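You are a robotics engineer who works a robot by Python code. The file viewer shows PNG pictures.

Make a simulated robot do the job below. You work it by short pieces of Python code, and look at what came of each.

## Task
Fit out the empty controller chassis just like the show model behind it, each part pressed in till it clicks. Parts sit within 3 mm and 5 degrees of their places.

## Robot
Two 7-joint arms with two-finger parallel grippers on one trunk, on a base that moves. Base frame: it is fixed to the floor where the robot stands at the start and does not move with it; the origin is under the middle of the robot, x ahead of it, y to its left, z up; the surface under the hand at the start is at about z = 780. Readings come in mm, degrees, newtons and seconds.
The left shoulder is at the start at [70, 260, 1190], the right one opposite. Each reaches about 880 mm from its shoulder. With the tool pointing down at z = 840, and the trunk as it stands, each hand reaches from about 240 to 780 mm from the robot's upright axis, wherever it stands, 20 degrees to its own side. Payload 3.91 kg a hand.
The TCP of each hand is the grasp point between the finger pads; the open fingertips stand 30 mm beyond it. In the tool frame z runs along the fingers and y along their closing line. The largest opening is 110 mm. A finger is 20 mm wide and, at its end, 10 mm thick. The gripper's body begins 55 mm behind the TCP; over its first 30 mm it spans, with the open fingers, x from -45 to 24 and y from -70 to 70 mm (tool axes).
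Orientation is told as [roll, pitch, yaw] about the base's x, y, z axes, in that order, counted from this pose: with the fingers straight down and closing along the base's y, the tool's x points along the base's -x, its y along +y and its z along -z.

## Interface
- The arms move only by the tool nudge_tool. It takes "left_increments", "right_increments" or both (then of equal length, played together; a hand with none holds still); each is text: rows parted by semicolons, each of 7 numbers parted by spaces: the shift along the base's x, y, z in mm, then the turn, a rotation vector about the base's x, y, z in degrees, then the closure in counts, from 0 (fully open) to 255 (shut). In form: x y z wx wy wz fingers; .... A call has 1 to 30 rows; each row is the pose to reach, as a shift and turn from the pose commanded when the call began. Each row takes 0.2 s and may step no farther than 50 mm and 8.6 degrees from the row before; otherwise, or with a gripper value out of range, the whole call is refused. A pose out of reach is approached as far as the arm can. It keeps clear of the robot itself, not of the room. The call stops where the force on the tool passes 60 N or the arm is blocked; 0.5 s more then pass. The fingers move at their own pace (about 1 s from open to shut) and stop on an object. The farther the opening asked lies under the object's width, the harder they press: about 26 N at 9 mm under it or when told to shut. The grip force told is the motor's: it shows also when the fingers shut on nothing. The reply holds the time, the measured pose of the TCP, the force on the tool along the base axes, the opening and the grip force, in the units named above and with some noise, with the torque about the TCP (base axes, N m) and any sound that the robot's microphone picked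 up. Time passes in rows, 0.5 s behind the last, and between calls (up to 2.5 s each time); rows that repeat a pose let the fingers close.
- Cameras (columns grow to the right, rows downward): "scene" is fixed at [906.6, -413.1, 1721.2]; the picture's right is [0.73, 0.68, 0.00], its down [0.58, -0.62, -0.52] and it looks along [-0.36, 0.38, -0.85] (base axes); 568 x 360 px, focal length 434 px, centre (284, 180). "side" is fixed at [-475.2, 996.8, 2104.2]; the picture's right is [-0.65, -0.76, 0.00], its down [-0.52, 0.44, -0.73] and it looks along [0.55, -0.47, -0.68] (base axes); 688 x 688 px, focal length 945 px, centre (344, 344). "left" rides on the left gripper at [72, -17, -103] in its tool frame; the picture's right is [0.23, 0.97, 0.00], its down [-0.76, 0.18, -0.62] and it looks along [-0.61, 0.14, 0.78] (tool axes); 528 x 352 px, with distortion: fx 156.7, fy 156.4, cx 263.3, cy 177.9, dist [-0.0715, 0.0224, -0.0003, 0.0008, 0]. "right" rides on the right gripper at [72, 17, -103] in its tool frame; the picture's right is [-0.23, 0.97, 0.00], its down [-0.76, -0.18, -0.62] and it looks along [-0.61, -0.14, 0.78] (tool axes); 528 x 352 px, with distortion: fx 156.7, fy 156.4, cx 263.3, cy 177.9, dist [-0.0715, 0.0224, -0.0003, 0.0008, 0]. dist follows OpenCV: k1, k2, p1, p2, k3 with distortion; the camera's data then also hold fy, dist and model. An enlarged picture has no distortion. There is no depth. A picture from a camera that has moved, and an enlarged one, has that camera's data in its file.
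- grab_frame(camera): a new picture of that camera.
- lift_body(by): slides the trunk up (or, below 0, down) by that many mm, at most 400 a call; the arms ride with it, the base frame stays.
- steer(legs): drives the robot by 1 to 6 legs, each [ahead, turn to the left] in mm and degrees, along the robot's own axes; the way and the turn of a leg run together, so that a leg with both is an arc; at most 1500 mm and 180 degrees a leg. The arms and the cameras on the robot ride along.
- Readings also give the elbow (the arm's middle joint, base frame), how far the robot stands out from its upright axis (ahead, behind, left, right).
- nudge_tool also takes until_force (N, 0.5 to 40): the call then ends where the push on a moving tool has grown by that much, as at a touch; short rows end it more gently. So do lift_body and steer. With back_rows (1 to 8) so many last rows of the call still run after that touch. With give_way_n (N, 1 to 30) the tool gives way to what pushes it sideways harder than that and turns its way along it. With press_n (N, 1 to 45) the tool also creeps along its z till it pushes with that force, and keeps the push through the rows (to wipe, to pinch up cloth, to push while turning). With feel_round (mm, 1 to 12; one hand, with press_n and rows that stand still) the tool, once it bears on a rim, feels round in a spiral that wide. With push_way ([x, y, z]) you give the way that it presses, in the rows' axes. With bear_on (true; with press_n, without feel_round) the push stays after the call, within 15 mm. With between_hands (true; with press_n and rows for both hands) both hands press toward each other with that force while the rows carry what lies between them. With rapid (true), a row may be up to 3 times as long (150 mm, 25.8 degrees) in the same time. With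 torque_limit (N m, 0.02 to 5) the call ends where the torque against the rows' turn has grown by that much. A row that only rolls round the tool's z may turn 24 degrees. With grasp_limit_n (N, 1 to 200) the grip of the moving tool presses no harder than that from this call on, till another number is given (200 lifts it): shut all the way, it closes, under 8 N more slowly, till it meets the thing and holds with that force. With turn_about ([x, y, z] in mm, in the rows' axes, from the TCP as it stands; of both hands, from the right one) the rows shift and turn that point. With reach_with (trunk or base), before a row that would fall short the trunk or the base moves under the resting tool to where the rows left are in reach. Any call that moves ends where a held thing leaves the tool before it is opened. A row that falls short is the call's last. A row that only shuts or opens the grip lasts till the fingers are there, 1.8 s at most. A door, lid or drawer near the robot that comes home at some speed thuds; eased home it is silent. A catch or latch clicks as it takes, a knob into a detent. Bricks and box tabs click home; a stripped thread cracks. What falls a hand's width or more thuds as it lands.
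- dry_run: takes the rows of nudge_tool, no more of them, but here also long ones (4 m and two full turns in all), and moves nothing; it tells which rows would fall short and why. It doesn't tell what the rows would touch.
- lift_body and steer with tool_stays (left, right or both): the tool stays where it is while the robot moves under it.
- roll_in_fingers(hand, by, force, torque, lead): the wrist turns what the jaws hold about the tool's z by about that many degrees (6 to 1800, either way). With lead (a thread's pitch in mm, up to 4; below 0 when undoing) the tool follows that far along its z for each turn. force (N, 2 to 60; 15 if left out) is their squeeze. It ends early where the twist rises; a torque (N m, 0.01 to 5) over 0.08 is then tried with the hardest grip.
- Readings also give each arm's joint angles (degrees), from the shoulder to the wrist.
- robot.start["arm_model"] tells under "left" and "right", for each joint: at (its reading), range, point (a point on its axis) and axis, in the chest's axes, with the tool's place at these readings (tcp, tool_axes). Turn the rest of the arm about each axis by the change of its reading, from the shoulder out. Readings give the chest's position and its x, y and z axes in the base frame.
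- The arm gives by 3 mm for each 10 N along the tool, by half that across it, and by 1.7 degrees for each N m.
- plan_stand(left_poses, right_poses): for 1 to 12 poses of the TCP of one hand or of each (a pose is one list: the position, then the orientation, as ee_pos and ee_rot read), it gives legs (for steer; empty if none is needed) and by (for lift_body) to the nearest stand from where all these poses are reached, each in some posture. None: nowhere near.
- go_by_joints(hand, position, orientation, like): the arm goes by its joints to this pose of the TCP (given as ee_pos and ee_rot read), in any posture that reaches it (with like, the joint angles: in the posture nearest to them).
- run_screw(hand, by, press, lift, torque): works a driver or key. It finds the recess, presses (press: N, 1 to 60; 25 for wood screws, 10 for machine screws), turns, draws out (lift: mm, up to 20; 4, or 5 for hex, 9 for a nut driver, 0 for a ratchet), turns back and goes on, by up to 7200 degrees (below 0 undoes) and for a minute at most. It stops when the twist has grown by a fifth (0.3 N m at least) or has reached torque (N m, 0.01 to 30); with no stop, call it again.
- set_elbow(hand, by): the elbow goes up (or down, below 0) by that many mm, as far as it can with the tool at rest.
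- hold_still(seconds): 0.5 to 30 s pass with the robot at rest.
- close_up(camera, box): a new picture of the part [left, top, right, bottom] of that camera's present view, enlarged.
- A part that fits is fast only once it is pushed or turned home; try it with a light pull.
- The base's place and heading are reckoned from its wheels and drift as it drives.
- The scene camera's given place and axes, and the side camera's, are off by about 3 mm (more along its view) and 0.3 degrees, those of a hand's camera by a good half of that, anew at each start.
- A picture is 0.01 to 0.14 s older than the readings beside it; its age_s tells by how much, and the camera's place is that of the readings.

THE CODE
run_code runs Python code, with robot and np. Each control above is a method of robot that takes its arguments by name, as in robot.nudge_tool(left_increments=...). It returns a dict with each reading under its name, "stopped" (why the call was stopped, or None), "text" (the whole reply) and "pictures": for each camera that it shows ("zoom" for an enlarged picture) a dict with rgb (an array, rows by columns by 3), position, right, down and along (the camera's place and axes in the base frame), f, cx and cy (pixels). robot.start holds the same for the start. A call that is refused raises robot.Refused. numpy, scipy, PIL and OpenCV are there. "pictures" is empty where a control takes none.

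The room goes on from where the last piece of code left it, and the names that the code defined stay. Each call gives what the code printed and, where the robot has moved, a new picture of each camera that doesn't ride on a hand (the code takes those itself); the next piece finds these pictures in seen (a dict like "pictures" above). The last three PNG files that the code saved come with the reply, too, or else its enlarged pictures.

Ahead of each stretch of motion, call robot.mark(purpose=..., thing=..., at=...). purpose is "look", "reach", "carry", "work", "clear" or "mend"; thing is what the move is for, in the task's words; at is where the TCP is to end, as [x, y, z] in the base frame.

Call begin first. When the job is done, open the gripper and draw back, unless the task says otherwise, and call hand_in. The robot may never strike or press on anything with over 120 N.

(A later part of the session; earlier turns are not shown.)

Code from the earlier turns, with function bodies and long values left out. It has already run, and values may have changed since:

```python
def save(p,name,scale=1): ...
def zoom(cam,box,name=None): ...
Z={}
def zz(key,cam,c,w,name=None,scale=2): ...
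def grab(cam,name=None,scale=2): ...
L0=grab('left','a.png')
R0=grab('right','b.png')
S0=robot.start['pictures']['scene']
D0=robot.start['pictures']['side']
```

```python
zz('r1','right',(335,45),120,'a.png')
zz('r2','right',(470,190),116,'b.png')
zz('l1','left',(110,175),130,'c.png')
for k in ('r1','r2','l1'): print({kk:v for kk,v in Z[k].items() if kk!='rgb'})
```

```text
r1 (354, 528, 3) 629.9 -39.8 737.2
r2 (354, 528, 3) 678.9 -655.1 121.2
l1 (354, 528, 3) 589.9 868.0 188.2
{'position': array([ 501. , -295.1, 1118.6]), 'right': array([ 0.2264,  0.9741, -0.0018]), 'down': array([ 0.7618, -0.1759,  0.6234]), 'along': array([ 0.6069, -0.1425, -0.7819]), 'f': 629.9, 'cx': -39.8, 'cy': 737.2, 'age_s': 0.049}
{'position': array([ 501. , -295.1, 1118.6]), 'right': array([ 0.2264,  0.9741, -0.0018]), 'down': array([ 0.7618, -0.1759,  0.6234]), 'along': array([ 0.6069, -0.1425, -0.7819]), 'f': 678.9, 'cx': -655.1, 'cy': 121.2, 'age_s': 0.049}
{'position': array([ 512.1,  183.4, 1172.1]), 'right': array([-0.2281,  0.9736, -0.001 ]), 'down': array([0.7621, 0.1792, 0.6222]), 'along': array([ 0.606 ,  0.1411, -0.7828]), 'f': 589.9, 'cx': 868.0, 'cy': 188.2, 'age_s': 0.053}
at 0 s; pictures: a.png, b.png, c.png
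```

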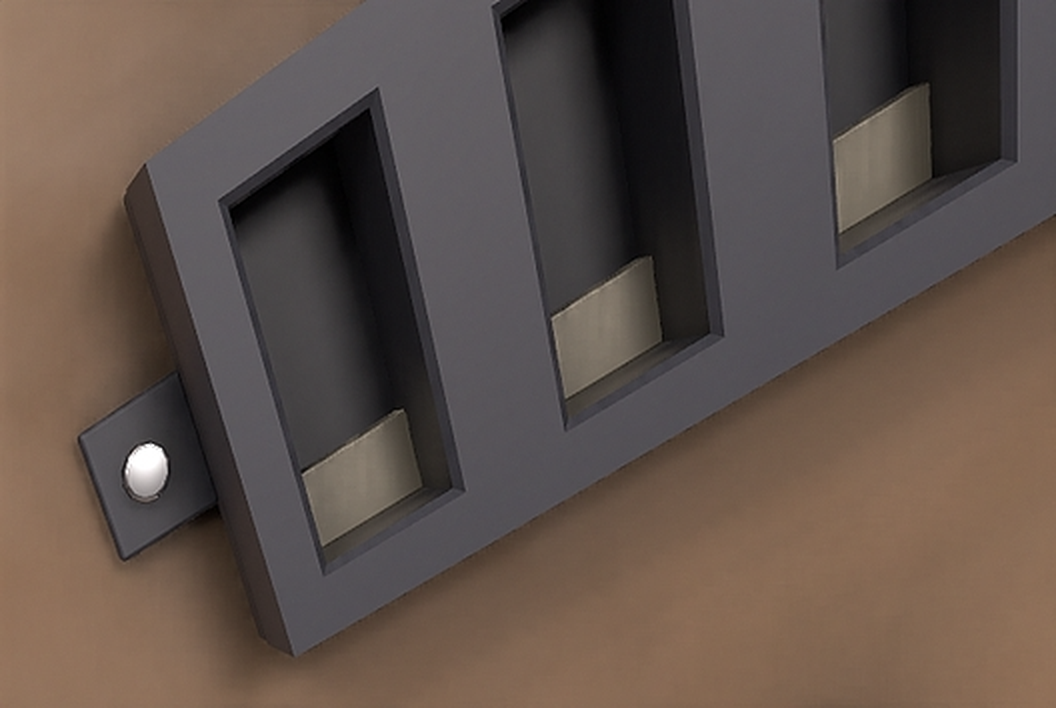

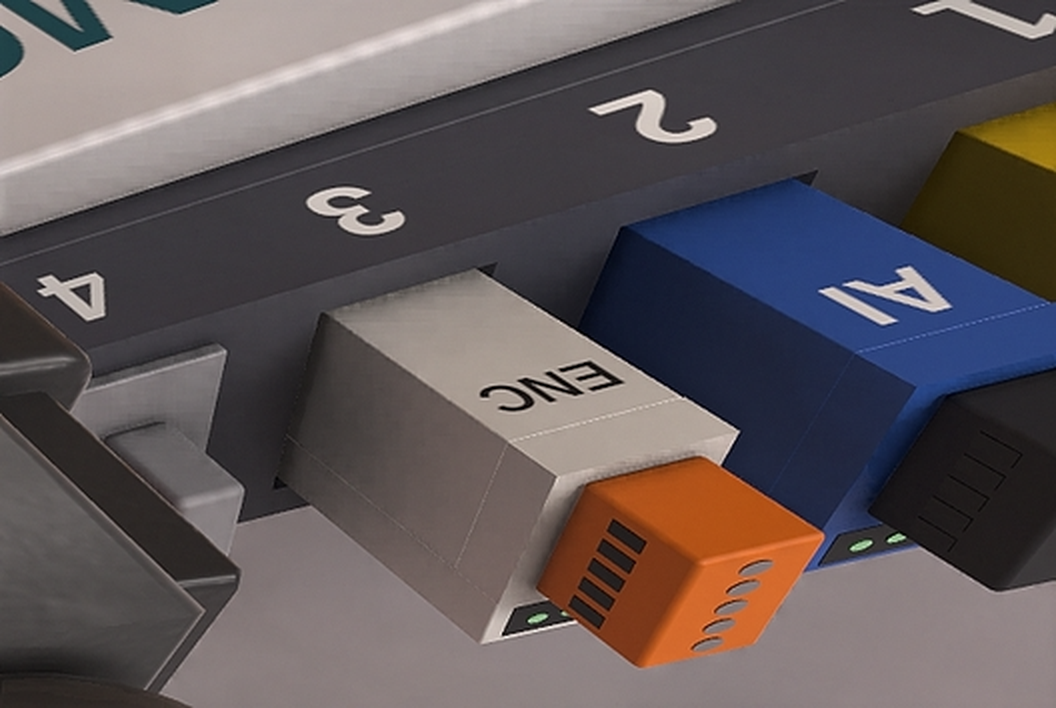

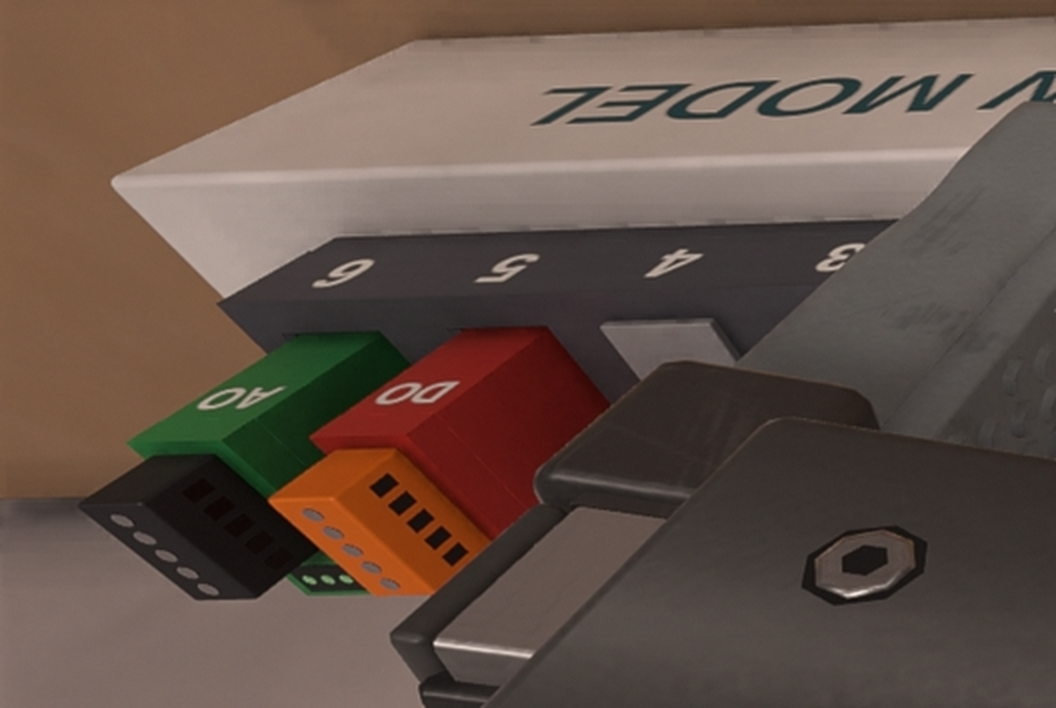

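```python
zz('l2','left',(207,45),100,'a.png')
zz('l3','left',(350,100),110,'b.png')
zz('l4','left',(350,150),100,'c.png')
```

```text
l2 (354, 528, 3) 750.3 549.9 844.9
l3 (354, 528, 3) 694.9 -139.0 538.4
l4 (354, 528, 3) 775.8 -182.2 322.1
at 0 s; pictures: a.png, b.png, c.png
```

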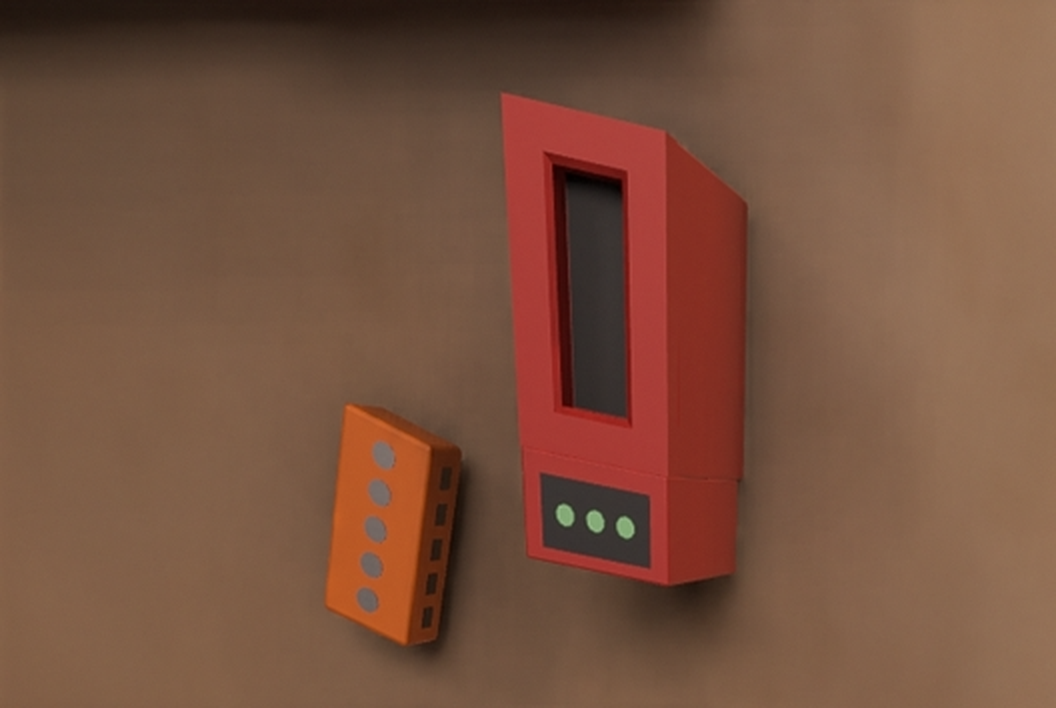

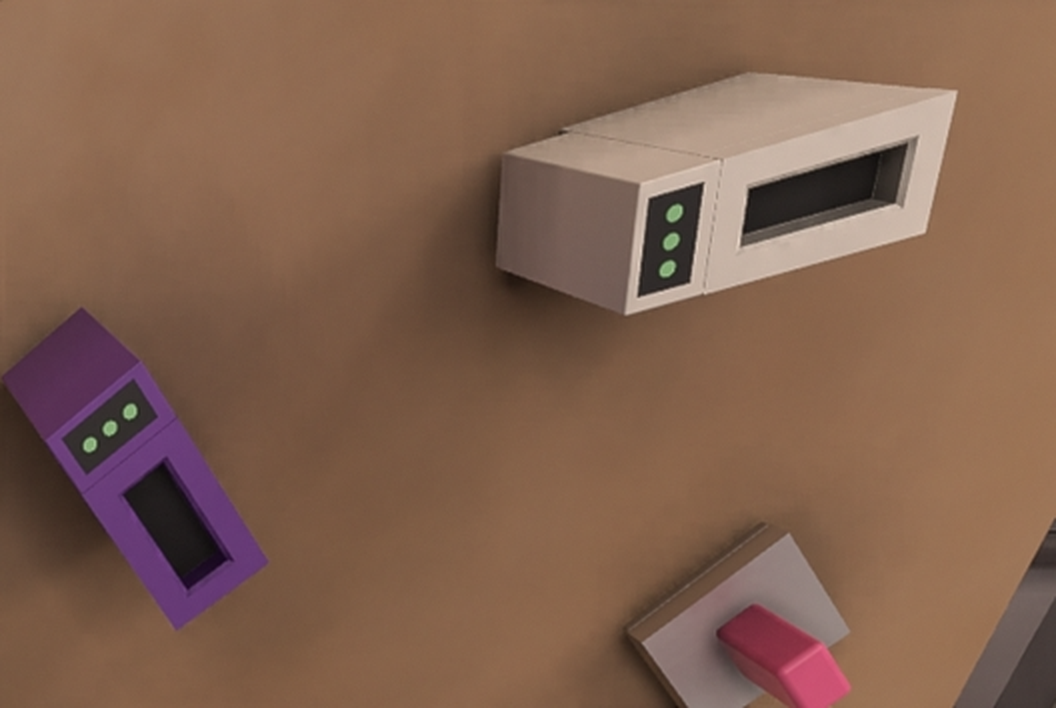

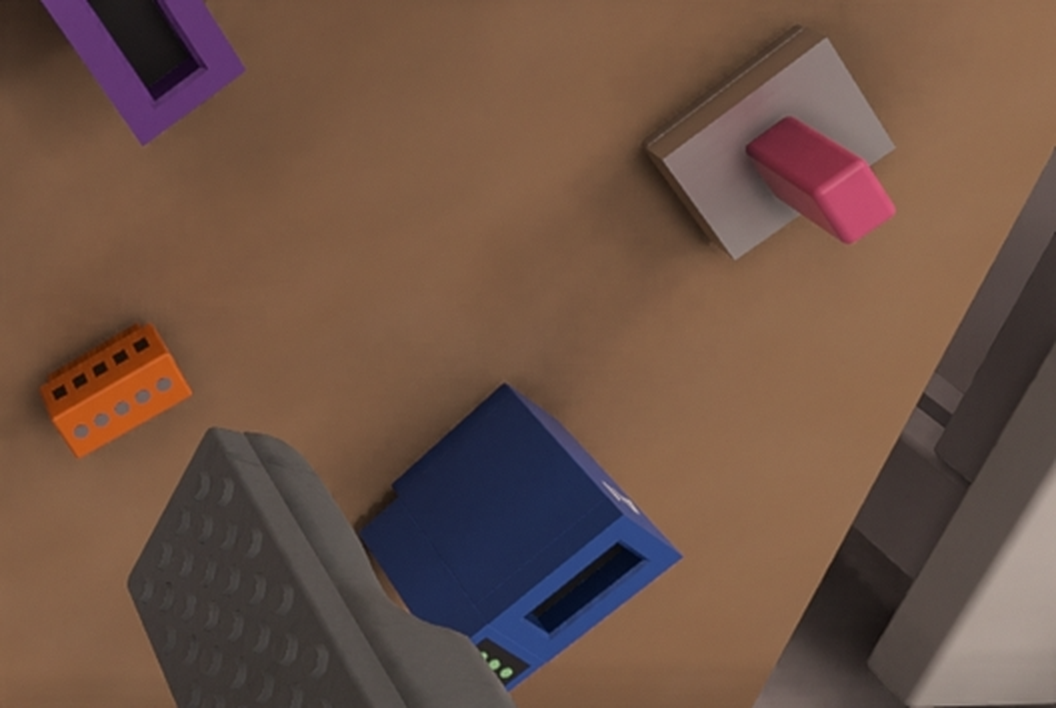

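```python
zz('l5','left',(85,90),120,'a.png')
zz('r3','right',(335,132),130,'b.png')
zz('l6','left',(310,32),96,'c.png')
```

```text
l5 (354, 528, 3) 644.2 1027.2 558.5
r3 (354, 528, 3) 602.8 -26.0 363.1
l6 (354, 528, 3) 784.0 17.8 944.3
at 0 s; pictures: a.png, b.png, c.png
```

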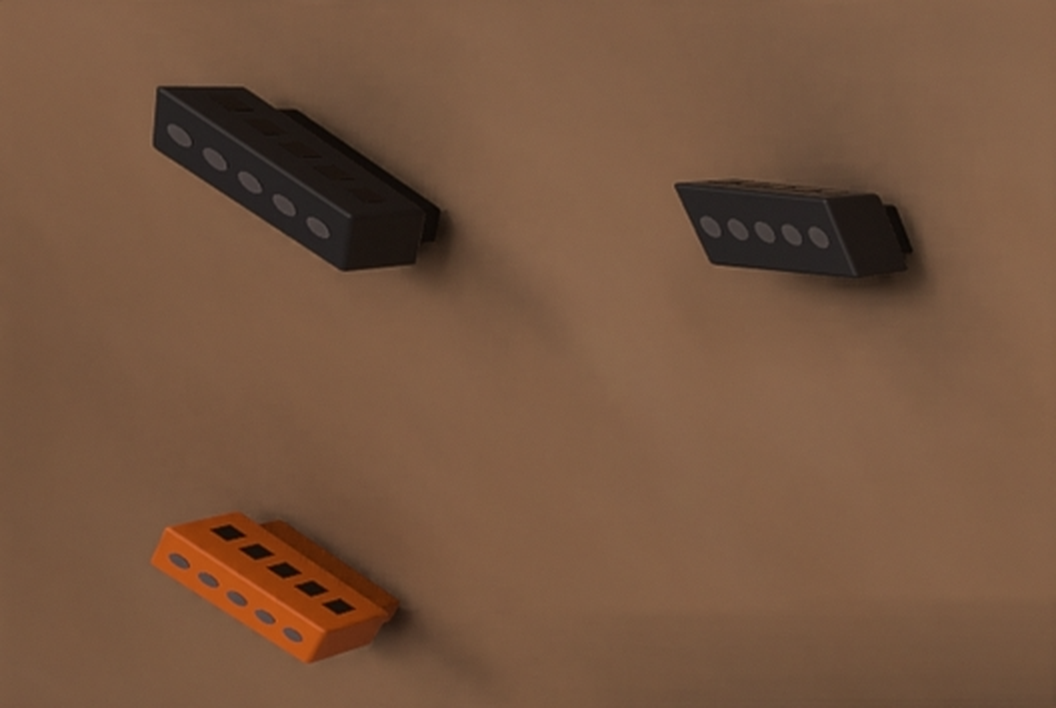

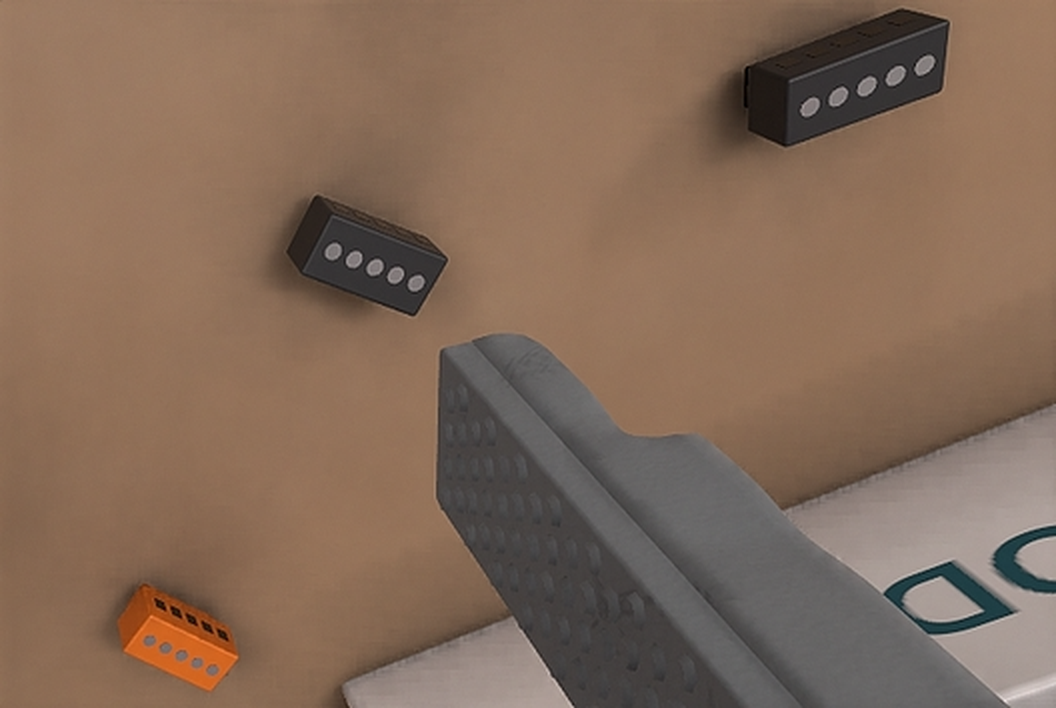

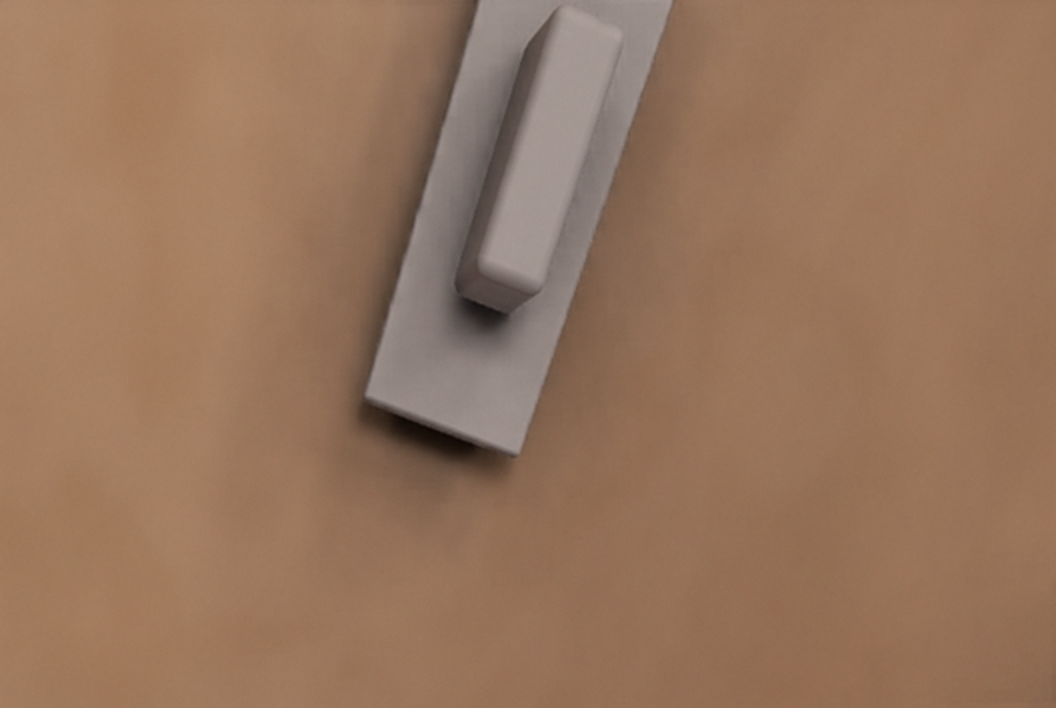

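```python
from scipy.spatial.transform import Rotation as Rot
from scipy.optimize import least_squares
np.set_printoptions(precision=2,suppress=True,linewidth=160)
CAM={}
for k in Z:
    CAM[k]={'c':'scene','p':'scene','m':'scene','s':'side','l':'left','r':'right'}[k[0]]
SC={'scene':2,'side':1.5,'left':2,'right':2}
P={}   # parameters
PR={}  # priors name->(mean,sigma)
for c,(st,sr) in {'scene':(3,.3),'side':(3,.3),'left':(1.7,.17),'right':(1.7,.17)}.items():
    for i in range(6):
        P[f'{c}{i}']=0.; PR[f'{c}{i}']=(0.,(st*(1.6 if i==2 else 1)) if i<3 else sr)
def camRt(key,P):
    p=Z[key];c=CAM[key]
    R=np.array([p['right'],p['down'],p['along']]).T
    u,_,vt=np.linalg.svd(R);R=u@vt
    d=np.array([P[f'{c}{i}'] for i in range(6)])
    t=np.array(p['position'])+R@d[:3]
    R=R@Rot.from_rotvec(np.radians(d[3:])).as_matrix()
    g=p.get('grp')
    if g is not None and f'{g}_0' in P:
        e=np.array([P[f'{g}_{i}'] for i in range(6)])
        t=t+e[:3];R=Rot.from_rotvec(np.radians(e[3:])).as_matrix()@R
    return R,t
def proj(key,X,P_=None,Rt=None):
    R,t=Rt if Rt is not None else camRt(key,P if P_ is None else P_)
    p=Z[key];s=SC[CAM[key]]
    q=(np.atleast_2d(X)-t)@R
    return s*np.c_[p['cx']+p['f']*q[:,0]/q[:,2],p['cy']+p['f']*q[:,1]/q[:,2]]
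def ray(key,uv):
    R,t=camRt(key,P);p=Z[key];s=SC[CAM[key]]
    d=R@np.array([(uv[0]/s-p['cx'])/p['f'],(uv[1]/s-p['cy'])/p['f'],1]);return t,d/np.linalg.norm(d)
def onz(key,uv,z):
    t,d=ray(key,uv);return t+d*(z-t[2])/d[2]
def tri(*a):
    A=np.zeros((3,3));b=np.zeros(3)
    for k,uv in a:
        t,d=ray(k,uv);M=np.eye(3)-np.outer(d,d);A+=M;b+=M@t
    X=np.linalg.solve(A,b)
    return X,[round(float(np.linalg.norm(np.cross(X-ray(k,uv)[0],ray(k,uv)[1]))),1) for k,uv in a]
print('red led',tri(('c1',(938,307)),('s3',(244,292)),('l2',(595,521))))
print('white led',tri(('p5',(416,211)),('s2',(195,484)),('l3',(671,241))))
print('blue',tri(('p2',(910,294)),('s1',(166,192)),('l4',(495,664))))
print('green',tri(('p4',(341,210)),('s5',(553,243))))
print('O3',tri(('p3',(642,616)),('s4',(275,179)),('r3',(181,655)),('l5',(237,598))))
print('B2',tri(('p3',(478,43)),('s4',(403,467)),('r3',(375,267)),('l5',(250,182))))
print('ch corner',tri(('c3',(359,621)),('s4',(665,561)),('r1',(296,656))))
for uv in [(786,151),(715,221),(930,363),(999,290)]: print(onz('c1',uv,845))
for uv in [(189,332),(124,425),(373,535),(436,439),(77,491),(9,588),(262,703),(328,604)]: print(onz('c1',uv,810))
for uv in [(72,420),(338,553),(416,437)]: print(onz('c3',uv,810))
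```

```text
red led (array([532.43,  96.81, 848.09]), [2.2, 2.0, 4.0])
white led (array([507.74, 373.97, 849.06]), [2.1, 2.3, 4.2])
blue (array([713.27, 462.4 , 848.57]), [3.1, 2.1, 4.5])
green (array([260.03, 400.28, 848.63]), [0.6, 0.6])
O3 (array([ 728.36, -279.19,  808.67]), [6.1, 2.4, 5.5, 3.7])
B2 (array([ 619.38, -218.39,  809.13]), [5.5, 2.5, 5.1, 3.7])
ch corner (array([ 543.17, -234.14,  818.94]), [4.2, 2.5, 5.9])
[479.72 105.95 845.  ]
[481.06  82.33 845.  ]
[537.39  85.54 845.  ]
[535.76 109.08 845.  ]
[401.68   4.05 810.  ]
[408.69 -22.2  810.  ]
[466.43  -6.36 810.  ]
[459.32  19.98 810.  ]
[413.44 -40.59 810.  ]
[420.45 -66.96 810.  ]
[478.37 -51.15 810.  ]
[471.48 -24.89 810.  ]
[ 468.77 -246.06  810.  ]
[ 526.06 -230.07  810.  ]
[ 519.32 -203.91  810.  ]
at 0 s; pictures: none, as the robot has not moved
```

```python
P.update(dict(zt=782,mL=56,mW=23.5,mH=65,ledx=21,sx=-6,sL=32,sW=12,pH=25,pp=5.5,chz=815,pitch=46,slL=59.5,slW=27,
  cx1=42,cx0=-42,cy0=-140,bL=62,bW=30,bz=12,bhL=28,bhW=11,bhz=28,dL=18,dW=10,dz=45,hL=40,hz=12,
  ux=-15,uy=180,uz=835,uL=14,uW=7,boL=30,boW=24))
PR['zt']=(780,3)
KIND={}
def setobj(n,kind,x,y,a):
    KIND[n]=kind;P[n+'.x']=x;P[n+'.y']=y;P[n+'.a']=a
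def rect(cx,cy,L,W,z): return [(cx+sx*L/2,cy+sy*W/2,z) for sx in(1,-1) for sy in (1,-1)]
def local(kind,cls,P,z0):
    if kind=='mod':
        if cls=='top': return rect(0,0,P['mL'],P['mW'],z0+P['mH'])
        if cls=='led': return [(P['ledx'],0,z0+P['mH']+0.4)]
        if cls=='bot': return rect(0,0,P['mL'],P['mW'],z0)[2:]
        if cls=='sock': return rect(P['sx'],0,P['sL'],P['sW'],z0+P['mH'])
    if kind=='plug':
        if cls=='scr': return [(i*P['pp'],0,z0+P['pH']) for i in range(-2,3)]
    if kind=='ch':
        if cls=='slot': return sum([rect(0,(2.5-i)*P['pitch'],P['slL'],P['slW'],P['chz']) for i in range(6)],[])
        if cls=='top': return [(P['cx1'],P['cy0'],P['chz']),(P['cx0'],P['cy0'],P['chz'])]
        if cls=='bot': return [(P['cx1'],P['cy0'],z0),(P['cx0'],P['cy0'],z0)]
        if cls=='usb': return rect(P['ux'],P['uy'],P['uW'],P['uL'],P['uz'])
        if cls=='boss': return rect(P['ux'],P['uy'],P['boW'],P['boL'],P['uz'])
    if kind=='blank':
        if cls=='plate': return rect(0,0,P['bL'],P['bW'],z0+P['bz'])
        if cls=='handle': return rect(0,0,P['bhL'],P['bhW'],z0+P['bhz'])
    if kind=='dong':
        if cls=='top': return rect(0,0,P['dL'],P['dW'],z0+P['dz'])
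        if cls=='hold': return rect(0,0,P['hL'],P['hL'],z0+P['hz'])
def world(n,cls,P):
    X=np.array(local(KIND[n],cls,P,P.get(n+'.z',P['zt'])),float)
    a=np.radians(P[n+'.a']);c,s=np.cos(a),np.sin(a)
    return np.c_[P[n+'.x']+c*X[:,0]-s*X[:,1],P[n+'.y']+s*X[:,0]+c*X[:,1],X[:,2]]
def init2(n,kind,key,uvA,uvB,z,fr=0.5):
    A=onz(key,uvA,z);B=onz(key,uvB,z);C=A+(B-A)*fr
    setobj(n,kind,C[0],C[1],np.degrees(np.arctan2(B[1]-A[1],B[0]-A[0])))
mid=lambda a,b:((a[0]+b[0])/2,(a[1]+b[1])/2)
init2('red','mod','c1',mid((786,151),(715,221)),mid((930,363),(999,290)),847)
init2('yel','mod','c2',mid((70,154),(157,217)),(282,26),847,28/49)
init2('whi','mod','p5',mid((397,54),(499,73)),mid((464,245),(359,225)),847)
init2('pur','mod','p5',mid((564,512),(599,595)),mid((318,551),(351,634)),847)
init2('blu','mod','p2',mid((816,140),(736,175)),mid((888,335),(968,299)),847)
init2('gre','mod','p4',mid((516,293),(547,231)),mid((331,176),(300,235)),847)
init2('O1','plug','c1',(773,573),(844,653),807)
init2('O2','plug','p2',(474,567),(503,649),807)
init2('O3','plug','p3',(582,622),(703,610),807)
init2('B1','plug','c3',(1027,431),(1099,338),807)
init2('B2','plug','p3',(423,57),(534,30),807)
init2('bla','blank','p1',mid((299,303),(212,372)),mid((407,517),(494,447)),794)
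init2('don','dong','p2',mid((441,31),(460,59)),mid((510,13),(529,41)),827)
A=onz('c1',mid((189,332),(373,535)),815);B=onz('c3',mid((72,420),(416,437)),815)
setobj('ch','ch',*((A+B)/2)[:2],15.0)
OBS=[]
from scipy.optimize import linear_sum_assignment
def add(key,n,groups,w=1.0,search=True):
    # groups: {cls:[uv..]}; finds a common image shift, then matches
    pr={c:proj(key,world(n,c,P)) for c in groups}
    c0=list(groups)[0]
    best=None
    cands=[np.array(groups[c0][0])-q for q in pr[c0]] if search else [np.zeros(2)]
    for sh in cands:
        cost=0.15*np.linalg.norm(sh);m=[]
        for c,uvs in groups.items():
            D=np.linalg.norm(np.array(uvs)[:,None]-pr[c][None]-sh,axis=2)
            r,k=linear_sum_assignment(D);cost+=D[r,k].sum()/len(r)
            m+=[(key,n,c,int(kk),np.array(uvs[rr],float),w) for rr,kk in zip(r,k)]
        if best is None or cost<best[0]: best=(cost,m,sh)
    OBS.extend(best[1]);return best[2]
def solve(free=None,verbose=True):
    names=[k for k in P if free is None or free(k)]
    keys=set(o[0] for o in OBS); oc=set((o[1],o[2]) for o in OBS)
    grp={}
    for o in OBS: grp.setdefault((o[0],o[1],o[2]),[]).append(o)
    G=[(k,np.array([o[3] for o in v]),np.array([o[4] for o in v]),np.array([o[5] for o in v])) for k,v in grp.items()]
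    def f(x,det=False):
        Q=dict(P);Q.update(zip(names,x))
        Rt={k:camRt(k,Q) for k in keys};W={k:world(*k,Q) for k in oc}
        r=[((proj(k[0],W[k[1:]][i],Rt=Rt[k[0]])-uv)*w[:,None]/1.2).ravel() for k,i,uv,w in G]
        if det: return [(g[0],np.abs(e).max()*1.2) for g,e in zip(G,r)]
        r.append(np.array([(Q[k]-m)/s for k,(m,s) in PR.items()]))
        r.append((x-x0)*1e-3)
        return np.concatenate(r)
    x0=np.array([P[k] for k in names],float)
    s=least_squares(f,x0,loss='soft_l1',f_scale=2.5,x_scale='jac')
    P.update(zip(names,map(float,s.x)))
    global SD
    SD=dict(zip(names,np.sqrt(np.diag(np.linalg.pinv(s.jac.T@s.jac)))))
    if verbose: print('rms',np.sqrt(np.mean(s.fun**2)),[(k,round(e,1)) for k,e in f(s.x,True) if e>3])
add('c1','red',dict(top=[(786,151),(715,221),(930,363),(999,290)],led=[(938,307)],bot=[(708,408)],sock=[(790,181),(753,219),(866,293),(903,257)]))
add('s3','red',dict(top=[(260,254),(184,305),(366,431),(443,378)],led=[(244,292)],bot=[(361,654),(436,601)]))
add('l2','red',dict(top=[(501,93),(667,131),(668,585),(527,556)],led=[(595,521)],bot=[(747,203)]))
add('c2','yel',dict(top=[(70,154),(157,217),(349,37)],led=[(282,26)],bot=[(205,391),(125,331)],sock=[(215,56),(258,86),(154,181),(113,152)]))
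add('p5','whi',dict(top=[(397,54),(499,73),(464,245),(359,225)],led=[(416,211)]))
add('s2','whi',dict(top=[(162,453),(253,478),(153,646),(59,617)],led=[(195,484)],bot=[(83,808),(173,835)]))
add('l3','whi',dict(top=[(640,183),(957,91),(925,233),(626,315)],led=[(671,241)]))
add('p5','pur',dict(top=[(318,551),(564,512),(599,595),(351,634)],led=[(365,584)]))
add('s2','pur',dict(top=[(167,145),(393,130),(398,198),(168,213)],led=[(366,164)],bot=[(188,403)]))
add('l3','pur',dict(top=[(140,362),(47,439),(177,630),(269,563)],led=[(110,428)]))
add('p2','blu',dict(top=[(816,140),(736,175),(888,335),(968,299)],led=[(910,294)],bot=[(653,363)]))
add('s1','blu',dict(top=[(107,187),(214,160),(273,331),(163,360)],led=[(166,192)],bot=[(208,572),(313,544)]))
add('l4','blu',dict(top=[(682,556),(624,514)],led=[(495,664)],bot=[(505,383)]))
add('p4','gre',dict(top=[(331,176),(300,235),(516,293),(547,231)],led=[(341,210)],bot=[(493,504)]))
add('s5','gre',dict(top=[(360,106),(299,195),(555,303),(614,213)],led=[(553,243)],bot=[(312,404)]))
for key,n,uv in [('c1','O1',[(773,573),(791,593),(809,613),(826,633),(844,653)]),('s3','O1',[(349,264),(362,280),(376,295),(390,311),(404,327)]),('l2','O1',[(384,455),(380,492),(376,529),(372,565),(368,600)]),
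 ('p2','O2',[(474,567),(482,587),(489,608),(496,628),(503,649)]),('s1','O2',[(684,134),(681,152),(679,171),(676,190),(673,209)]),('l4','O2',[(81,431),(101,420),(122,408),(143,396),(164,384)]),
 ('p3','O3',[(582,622),(612,619),(642,616),(672,613),(703,610)]),('s4','O3',[(230,179),(253,179),(275,179),(298,179),(320,179)]),('r3','O3',[(150,640),(166,648),(181,655),(197,663),(213,670)]),('l5','O3',[(179,561),(208,579),(237,598),(265,617),(293,635)]),
 ('c3','B1',[(1027,431),(1045,408),(1063,384),(1081,361),(1099,338)]),('r3','B1',[(810,107),(838,96),(867,86),(896,75),(925,64)]),('l5','B1',[(710,226),(738,229),(765,232),(792,235),(819,237)]),
 ('p3','B2',[(423,57),(451,50),(478,43),(506,37),(534,30)]),('s4','B2',[(357,471),(380,469),(403,467),(426,464),(449,462)]),('r3','B2',[(333,251),(354,259),(375,267),(396,275),(416,283)]),('l5','B2',[(179,135),(214,159),(250,182),(284,205),(318,227)])]:
    add(key,n,dict(scr=uv))
add('p1','bla',dict(plate=[(299,303),(212,372),(407,517),(494,447)]),.7)
add('s2','bla',dict(plate=[(699,516),(795,458),(950,604),(855,665)]),.7)
add('p2','don',dict(hold=[(346,87),(560,161),(416,198)]))
add('s1','don',dict(hold=[(319,705),(506,676),(523,816),(333,846)]))
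add('l4','don',dict(hold=[(663,160),(827,38),(895,148),(735,259)]))
solve()
add('l6','bla',dict(plate=[(365,397),(519,454)]),.5,False)
for k,uv in [('p1',[(327,306),(296,329),(390,394),(421,371)]),('s2',[(770,478),(805,460),(877,528),(842,548)]),('l6',[(560,5),(623,30),(541,285),(478,262)])]: add(k,'bla',dict(handle=uv),.3)
for k,uv in [('p2',[(441,31),(510,13),(529,41),(460,59)]),('s1',[(354,652),(446,637),(452,670),(359,686)]),('l4',[(817,195),(863,162),(895,210),(849,244)])]: add(k,'don',dict(top=uv),.3)
X,e=tri(('c3',(359,621)),('s4',(665,561)),('r1',(296,656)));print(X,e);P['chz']=X[2]
A=onz('c1',mid((189,332),(373,535)),X[2]);B=onz('c3',mid((72,420),(416,437)),X[2])
setobj('ch','ch',*((A+B)/2)[:2],15.0)
add('c1','ch',dict(slot=[(189,332),(124,425),(373,535),(436,439),(77,491),(9,588),(262,703),(328,604)]),1,False)
add('c2','ch',dict(slot=[(757,18),(692,111),(940,222),(1004,126),(646,177),(577,274),(830,390),(896,290),(530,343),(458,444),(714,564),(783,461),(409,516),(335,622),(666,639)]),1,False)
add('c3','ch',dict(slot=[(335,42),(594,167),(666,59),(284,116),(544,244),(469,356),(72,420),(338,553),(416,437)],top=[(359,621)]),1,False)
add('s4','ch',dict(top=[(665,561),(949,675)]),1,False)
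add('r1','ch',dict(slot=[(219,201),(378,87),(465,490),(326,575),(494,3),(724,335),(566,431),(837,269),(1018,161)],top=[(146,163),(296,656)]),1,False)
solve()
def show(f=lambda k:True): print('; '.join(f'{k}={P[k]:.2f}±{SD.get(k,0):.2f}' for k in P if f(k)))
show()
```

```text
rms 0.4437581475059007 []
[ 546.06 -230.41  815.34] [0.4, 0.6, 0.2]
rms 0.48572864606987015 []
scene0=3.37±1.65; scene1=-0.51±1.54; scene2=4.03±2.13; scene3=0.09±0.04; scene4=0.22±0.05; scene5=-0.44±0.07; side0=-1.28±2.17; side1=0.86±1.60; side2=0.37±3.87; side3=0.02±0.04; side4=-0.16±0.06; side5=0.23±0.06; left0=0.39±1.21; left1=-0.31±1.13; left2=0.37±1.46; left3=0.06±0.05; left4=0.01±0.05; left5=0.01±0.06; right0=-1.92±1.38; right1=0.17±1.18; right2=-0.41±1.53; right3=0.00±0.10; right4=-0.10±0.10; right5=-0.01±0.09; zt=782.04±1.60; mL=55.69±0.14; mW=23.70±0.09; mH=67.33±0.20; ledx=20.97±0.09; sx=-7.43±0.12; sL=29.68±0.20; sW=11.94±0.21; pH=25.63±0.17; pp=6.02±0.02; chz=815.30±1.56; pitch=45.98±0.11; slL=59.36±0.16; slW=27.24±0.10; cx1=39.82±0.20; cx0=-39.78±0.18; cy0=-137.90±0.34; bL=61.33±0.32; bW=29.77±0.30; bz=9.32±0.26; bhL=28.14±0.38; bhW=10.50±0.49; bhz=29.66±0.47; dL=18.90±0.59; dW=10.21±0.56; dz=42.62±0.41; hL=39.84±0.16; hz=11.41±0.19; ux=-15.00±1000.00; uy=180.00±1000.00; uz=835.00±1000.00; uL=14.00±1000.00; uW=7.00±1000.00; boL=30.00±1000.00; boW=24.00±1000.00; red.x=513.34±1.29; red.y=99.83±1.17; red.a=3.53±0.14; yel.x=361.38±1.34; yel.y=-96.68±1.20; yel.a=94.67±0.24; whi.x=499.38±1.37; whi.y=396.31±1.43; whi.a=-61.53±0.15; pur.x=579.71±1.35; pur.y=299.60±1.33; pur.a=-125.35±0.18; blu.x=695.02±1.50; blu.y=473.52±1.59; blu.a=-19.32±0.18; gre.x=282.36±1.43; gre.y=413.38±1.45; gre.a=-158.04±0.20; O1.x=548.03±1.31; O1.y=49.25±1.17; O1.a=-10.68±0.44; O2.x=685.10±1.44; O2.y=357.48±1.43; O2.a=-40.25±0.54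; O3.x=730.63±1.52; O3.y=-276.15±1.41; O3.a=48.72±0.54; B1.x=605.10±1.36; B1.y=-103.97±1.22; B1.a=98.32±0.42; B2.x=621.56±1.41; B2.y=-215.35±1.31; B2.a=57.82±0.48; bla.x=435.09±1.32; bla.y=247.89±1.26; bla.a=-1.81±0.25; don.x=587.48±1.44; don.y=492.98±1.58; don.a=61.25±0.21; ch.x=471.31±1.32; ch.y=-108.08±1.20; ch.a=15.36±0.08
at 0 s; pictures: none, as the robot has not moved
```

```python
def tolocal(n,X):
    a=np.radians(P[n+'.a']);c,s=np.cos(a),np.sin(a);d=np.array(X)-[P[n+'.x'],P[n+'.y'],0]
    return np.array([c*d[0]+s*d[1],-s*d[0]+c*d[1],d[2]])
def toworld(n,X):
    a=np.radians(P[n+'.a']);c,s=np.cos(a),np.sin(a)
    return np.array([P[n+'.x']+c*X[0]-s*X[1],P[n+'.y']+s*X[0]+c*X[1],X[2]])
for nm,a,b in [('boss',(454,131),(683,582)),('amp ++',(659,139),(479,557)),('amp -+',(513,79),(622,621)),('head -+',(336,32),(797,738))]:
    X,e=tri(('c1',a),('s3',b));print(nm,tolocal('ch',X),e)
X,e=tri(('c1',(454,131)),('s3',(683,582)))
c=tolocal('ch',onz('c1',(368,165),X[2]));P['ux'],P['uy'],P['uz']=c
add('c1','ch',dict(usb=[(370,133),(402,146),(366,197),(334,183)],boss=[(356,91),(454,131),(381,240),(281,197)]),1,False)
add('s3','ch',dict(boss=[(683,582)]),1,False)
solve();show(lambda k:k[0]=='u' or k[:2]=='bo')
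# show model
print('model white top BR',tri(('m2',(335,341)),('r2',(556,476))))
print('model white top LR',tri(('m2',(654,481)),('r2',(482,644))))
print('model slot3 corner +x-y',tri(('m2',(610,604)),('r2',(274,489))))
print('model screw',tri(('m2',(498,281)),('r2',(731,608))))
print('model blank corner',tri(('m2',(241,529)),('r2',(226,348))))
zz('l7','left',(225,180),88,'a.png')
zz('s6','side',(280,285),115,'b.png',1.5)
zz('s7','side',(355,205),115,'c.png',1.5)
```

```text
boss [  0.09 191.32 830.53] [0.0, 0.0]
amp ++ [ 39.82 209.57 831.17] [0.0, 0.0]
amp -+ [  4.61 209.1  831.12] [0.1, 0.1]
head -+ [-39.26 209.4  821.01] [0.0, 0.0]
rms 0.48317914639875753 []
ux=-11.79±0.18; uy=174.98±0.43; uz=830.36±1.55; uL=15.37±0.30; uW=7.74±0.27; boL=32.34±0.30; boW=23.94±0.26
model white top BR (array([750.26, -20.26, 957.42]), [0.2, 0.2])
model white top LR (array([803.79,  -5.11, 957.73]), [0.0, 0.0])
model slot3 corner +x-y (array([806.26,  -6.35, 915.42]), [0.1, 0.1])
model screw (array([766.69,  -3.26, 976.15]), [0.0, 0.0])
model blank corner (array([752.61, -39.21, 917.62]), [0.1, 0.1])
l7 (354, 528, 3) 919.6 494.4 164.1
s6 (688, 688, 3) 5654.4 726.9 697.0
s7 (688, 688, 3) 5654.4 278.2 1175.6
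at 0 s; pictures: a.png, b.png, c.png
```

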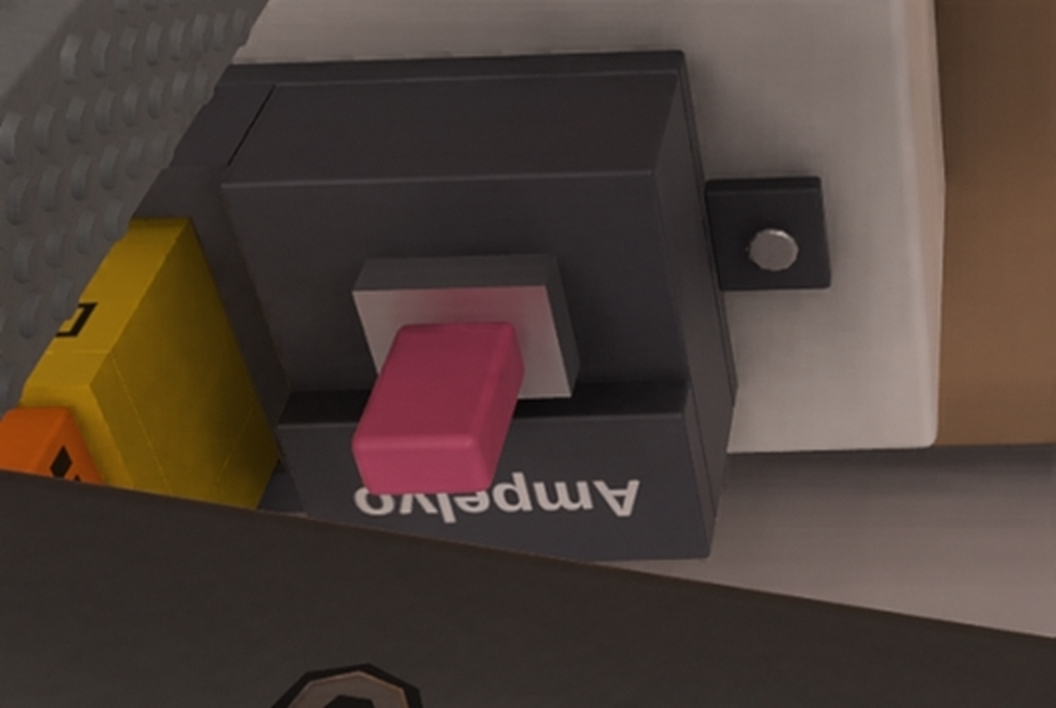

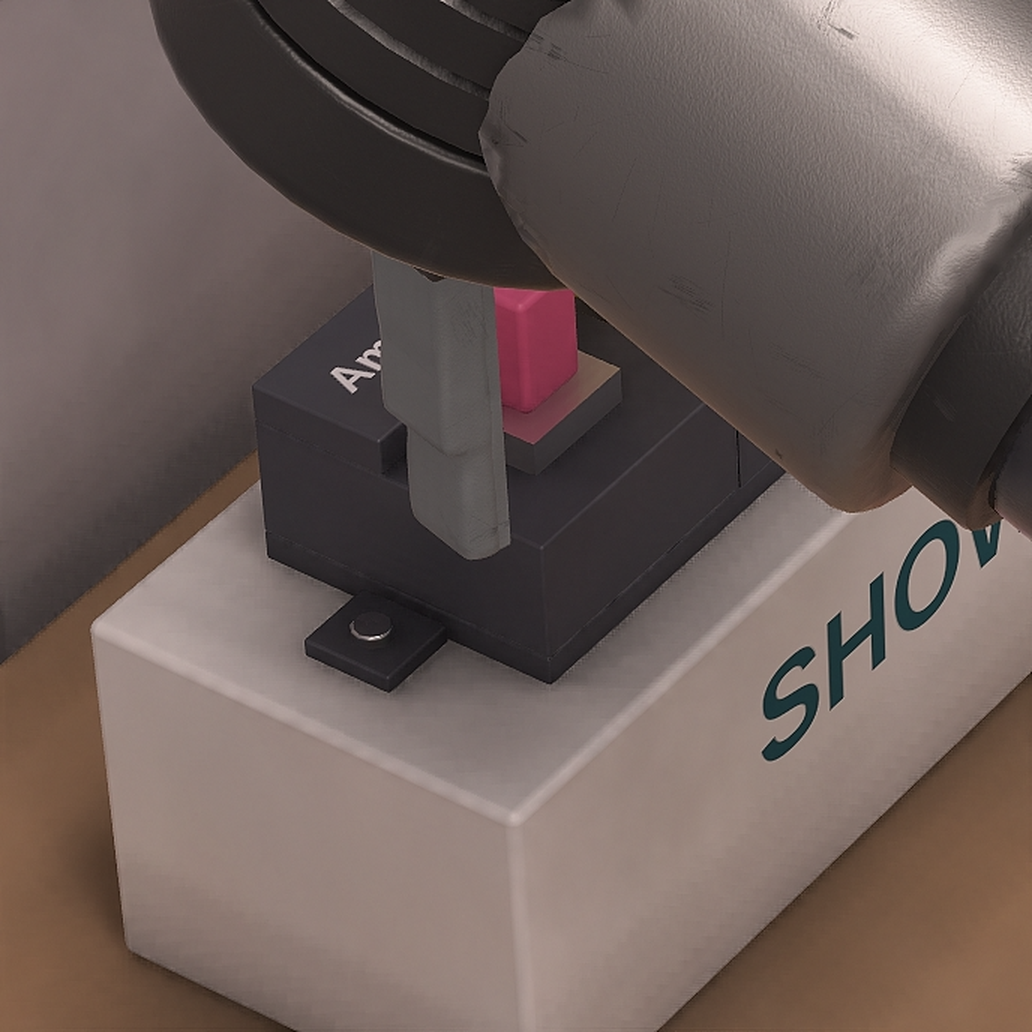

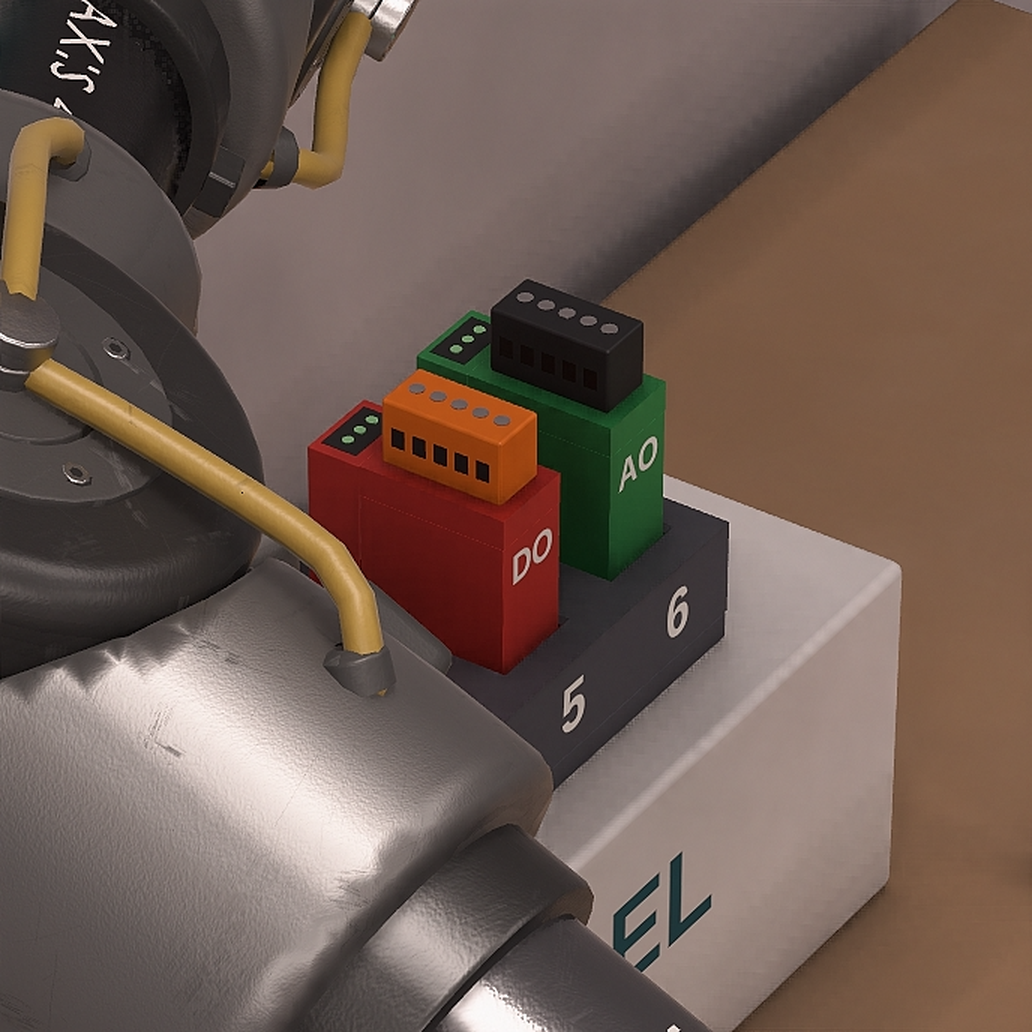

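```python
for i in range(2):
    r=robot.grab_frame(camera='left');print(r['text'],r.keys(),r['pictures']['left']['position'])
zz('lf1','left',(182,158),88,'a.png');CAM['lf1']='left'
zz('lf2','left',(340,185),88,'b.png');CAM['lf2']='left'
zz('rf1','right',(195,183),88,'c.png');CAM['rf1']='right'
for k in ('l7','s6','s7'): CAM[k]={'l':'left','s':'side'}[k[0]]
```

```text
taken dict_keys(['stopped', 'text', 'taken', 'pictures']) [ 512.1  183.4 1172.1]
taken dict_keys(['stopped', 'text', 'taken', 'pictures']) [ 512.1  183.4 1172.1]
lf1 (354, 528, 3) 881.9 738.7 294.5
lf2 (354, 528, 3) 893.5 -187.0 134.6
rf1 (354, 528, 3) 896.2 667.1 146.5
at 0 s; pictures: a.png, b.png, c.png
```

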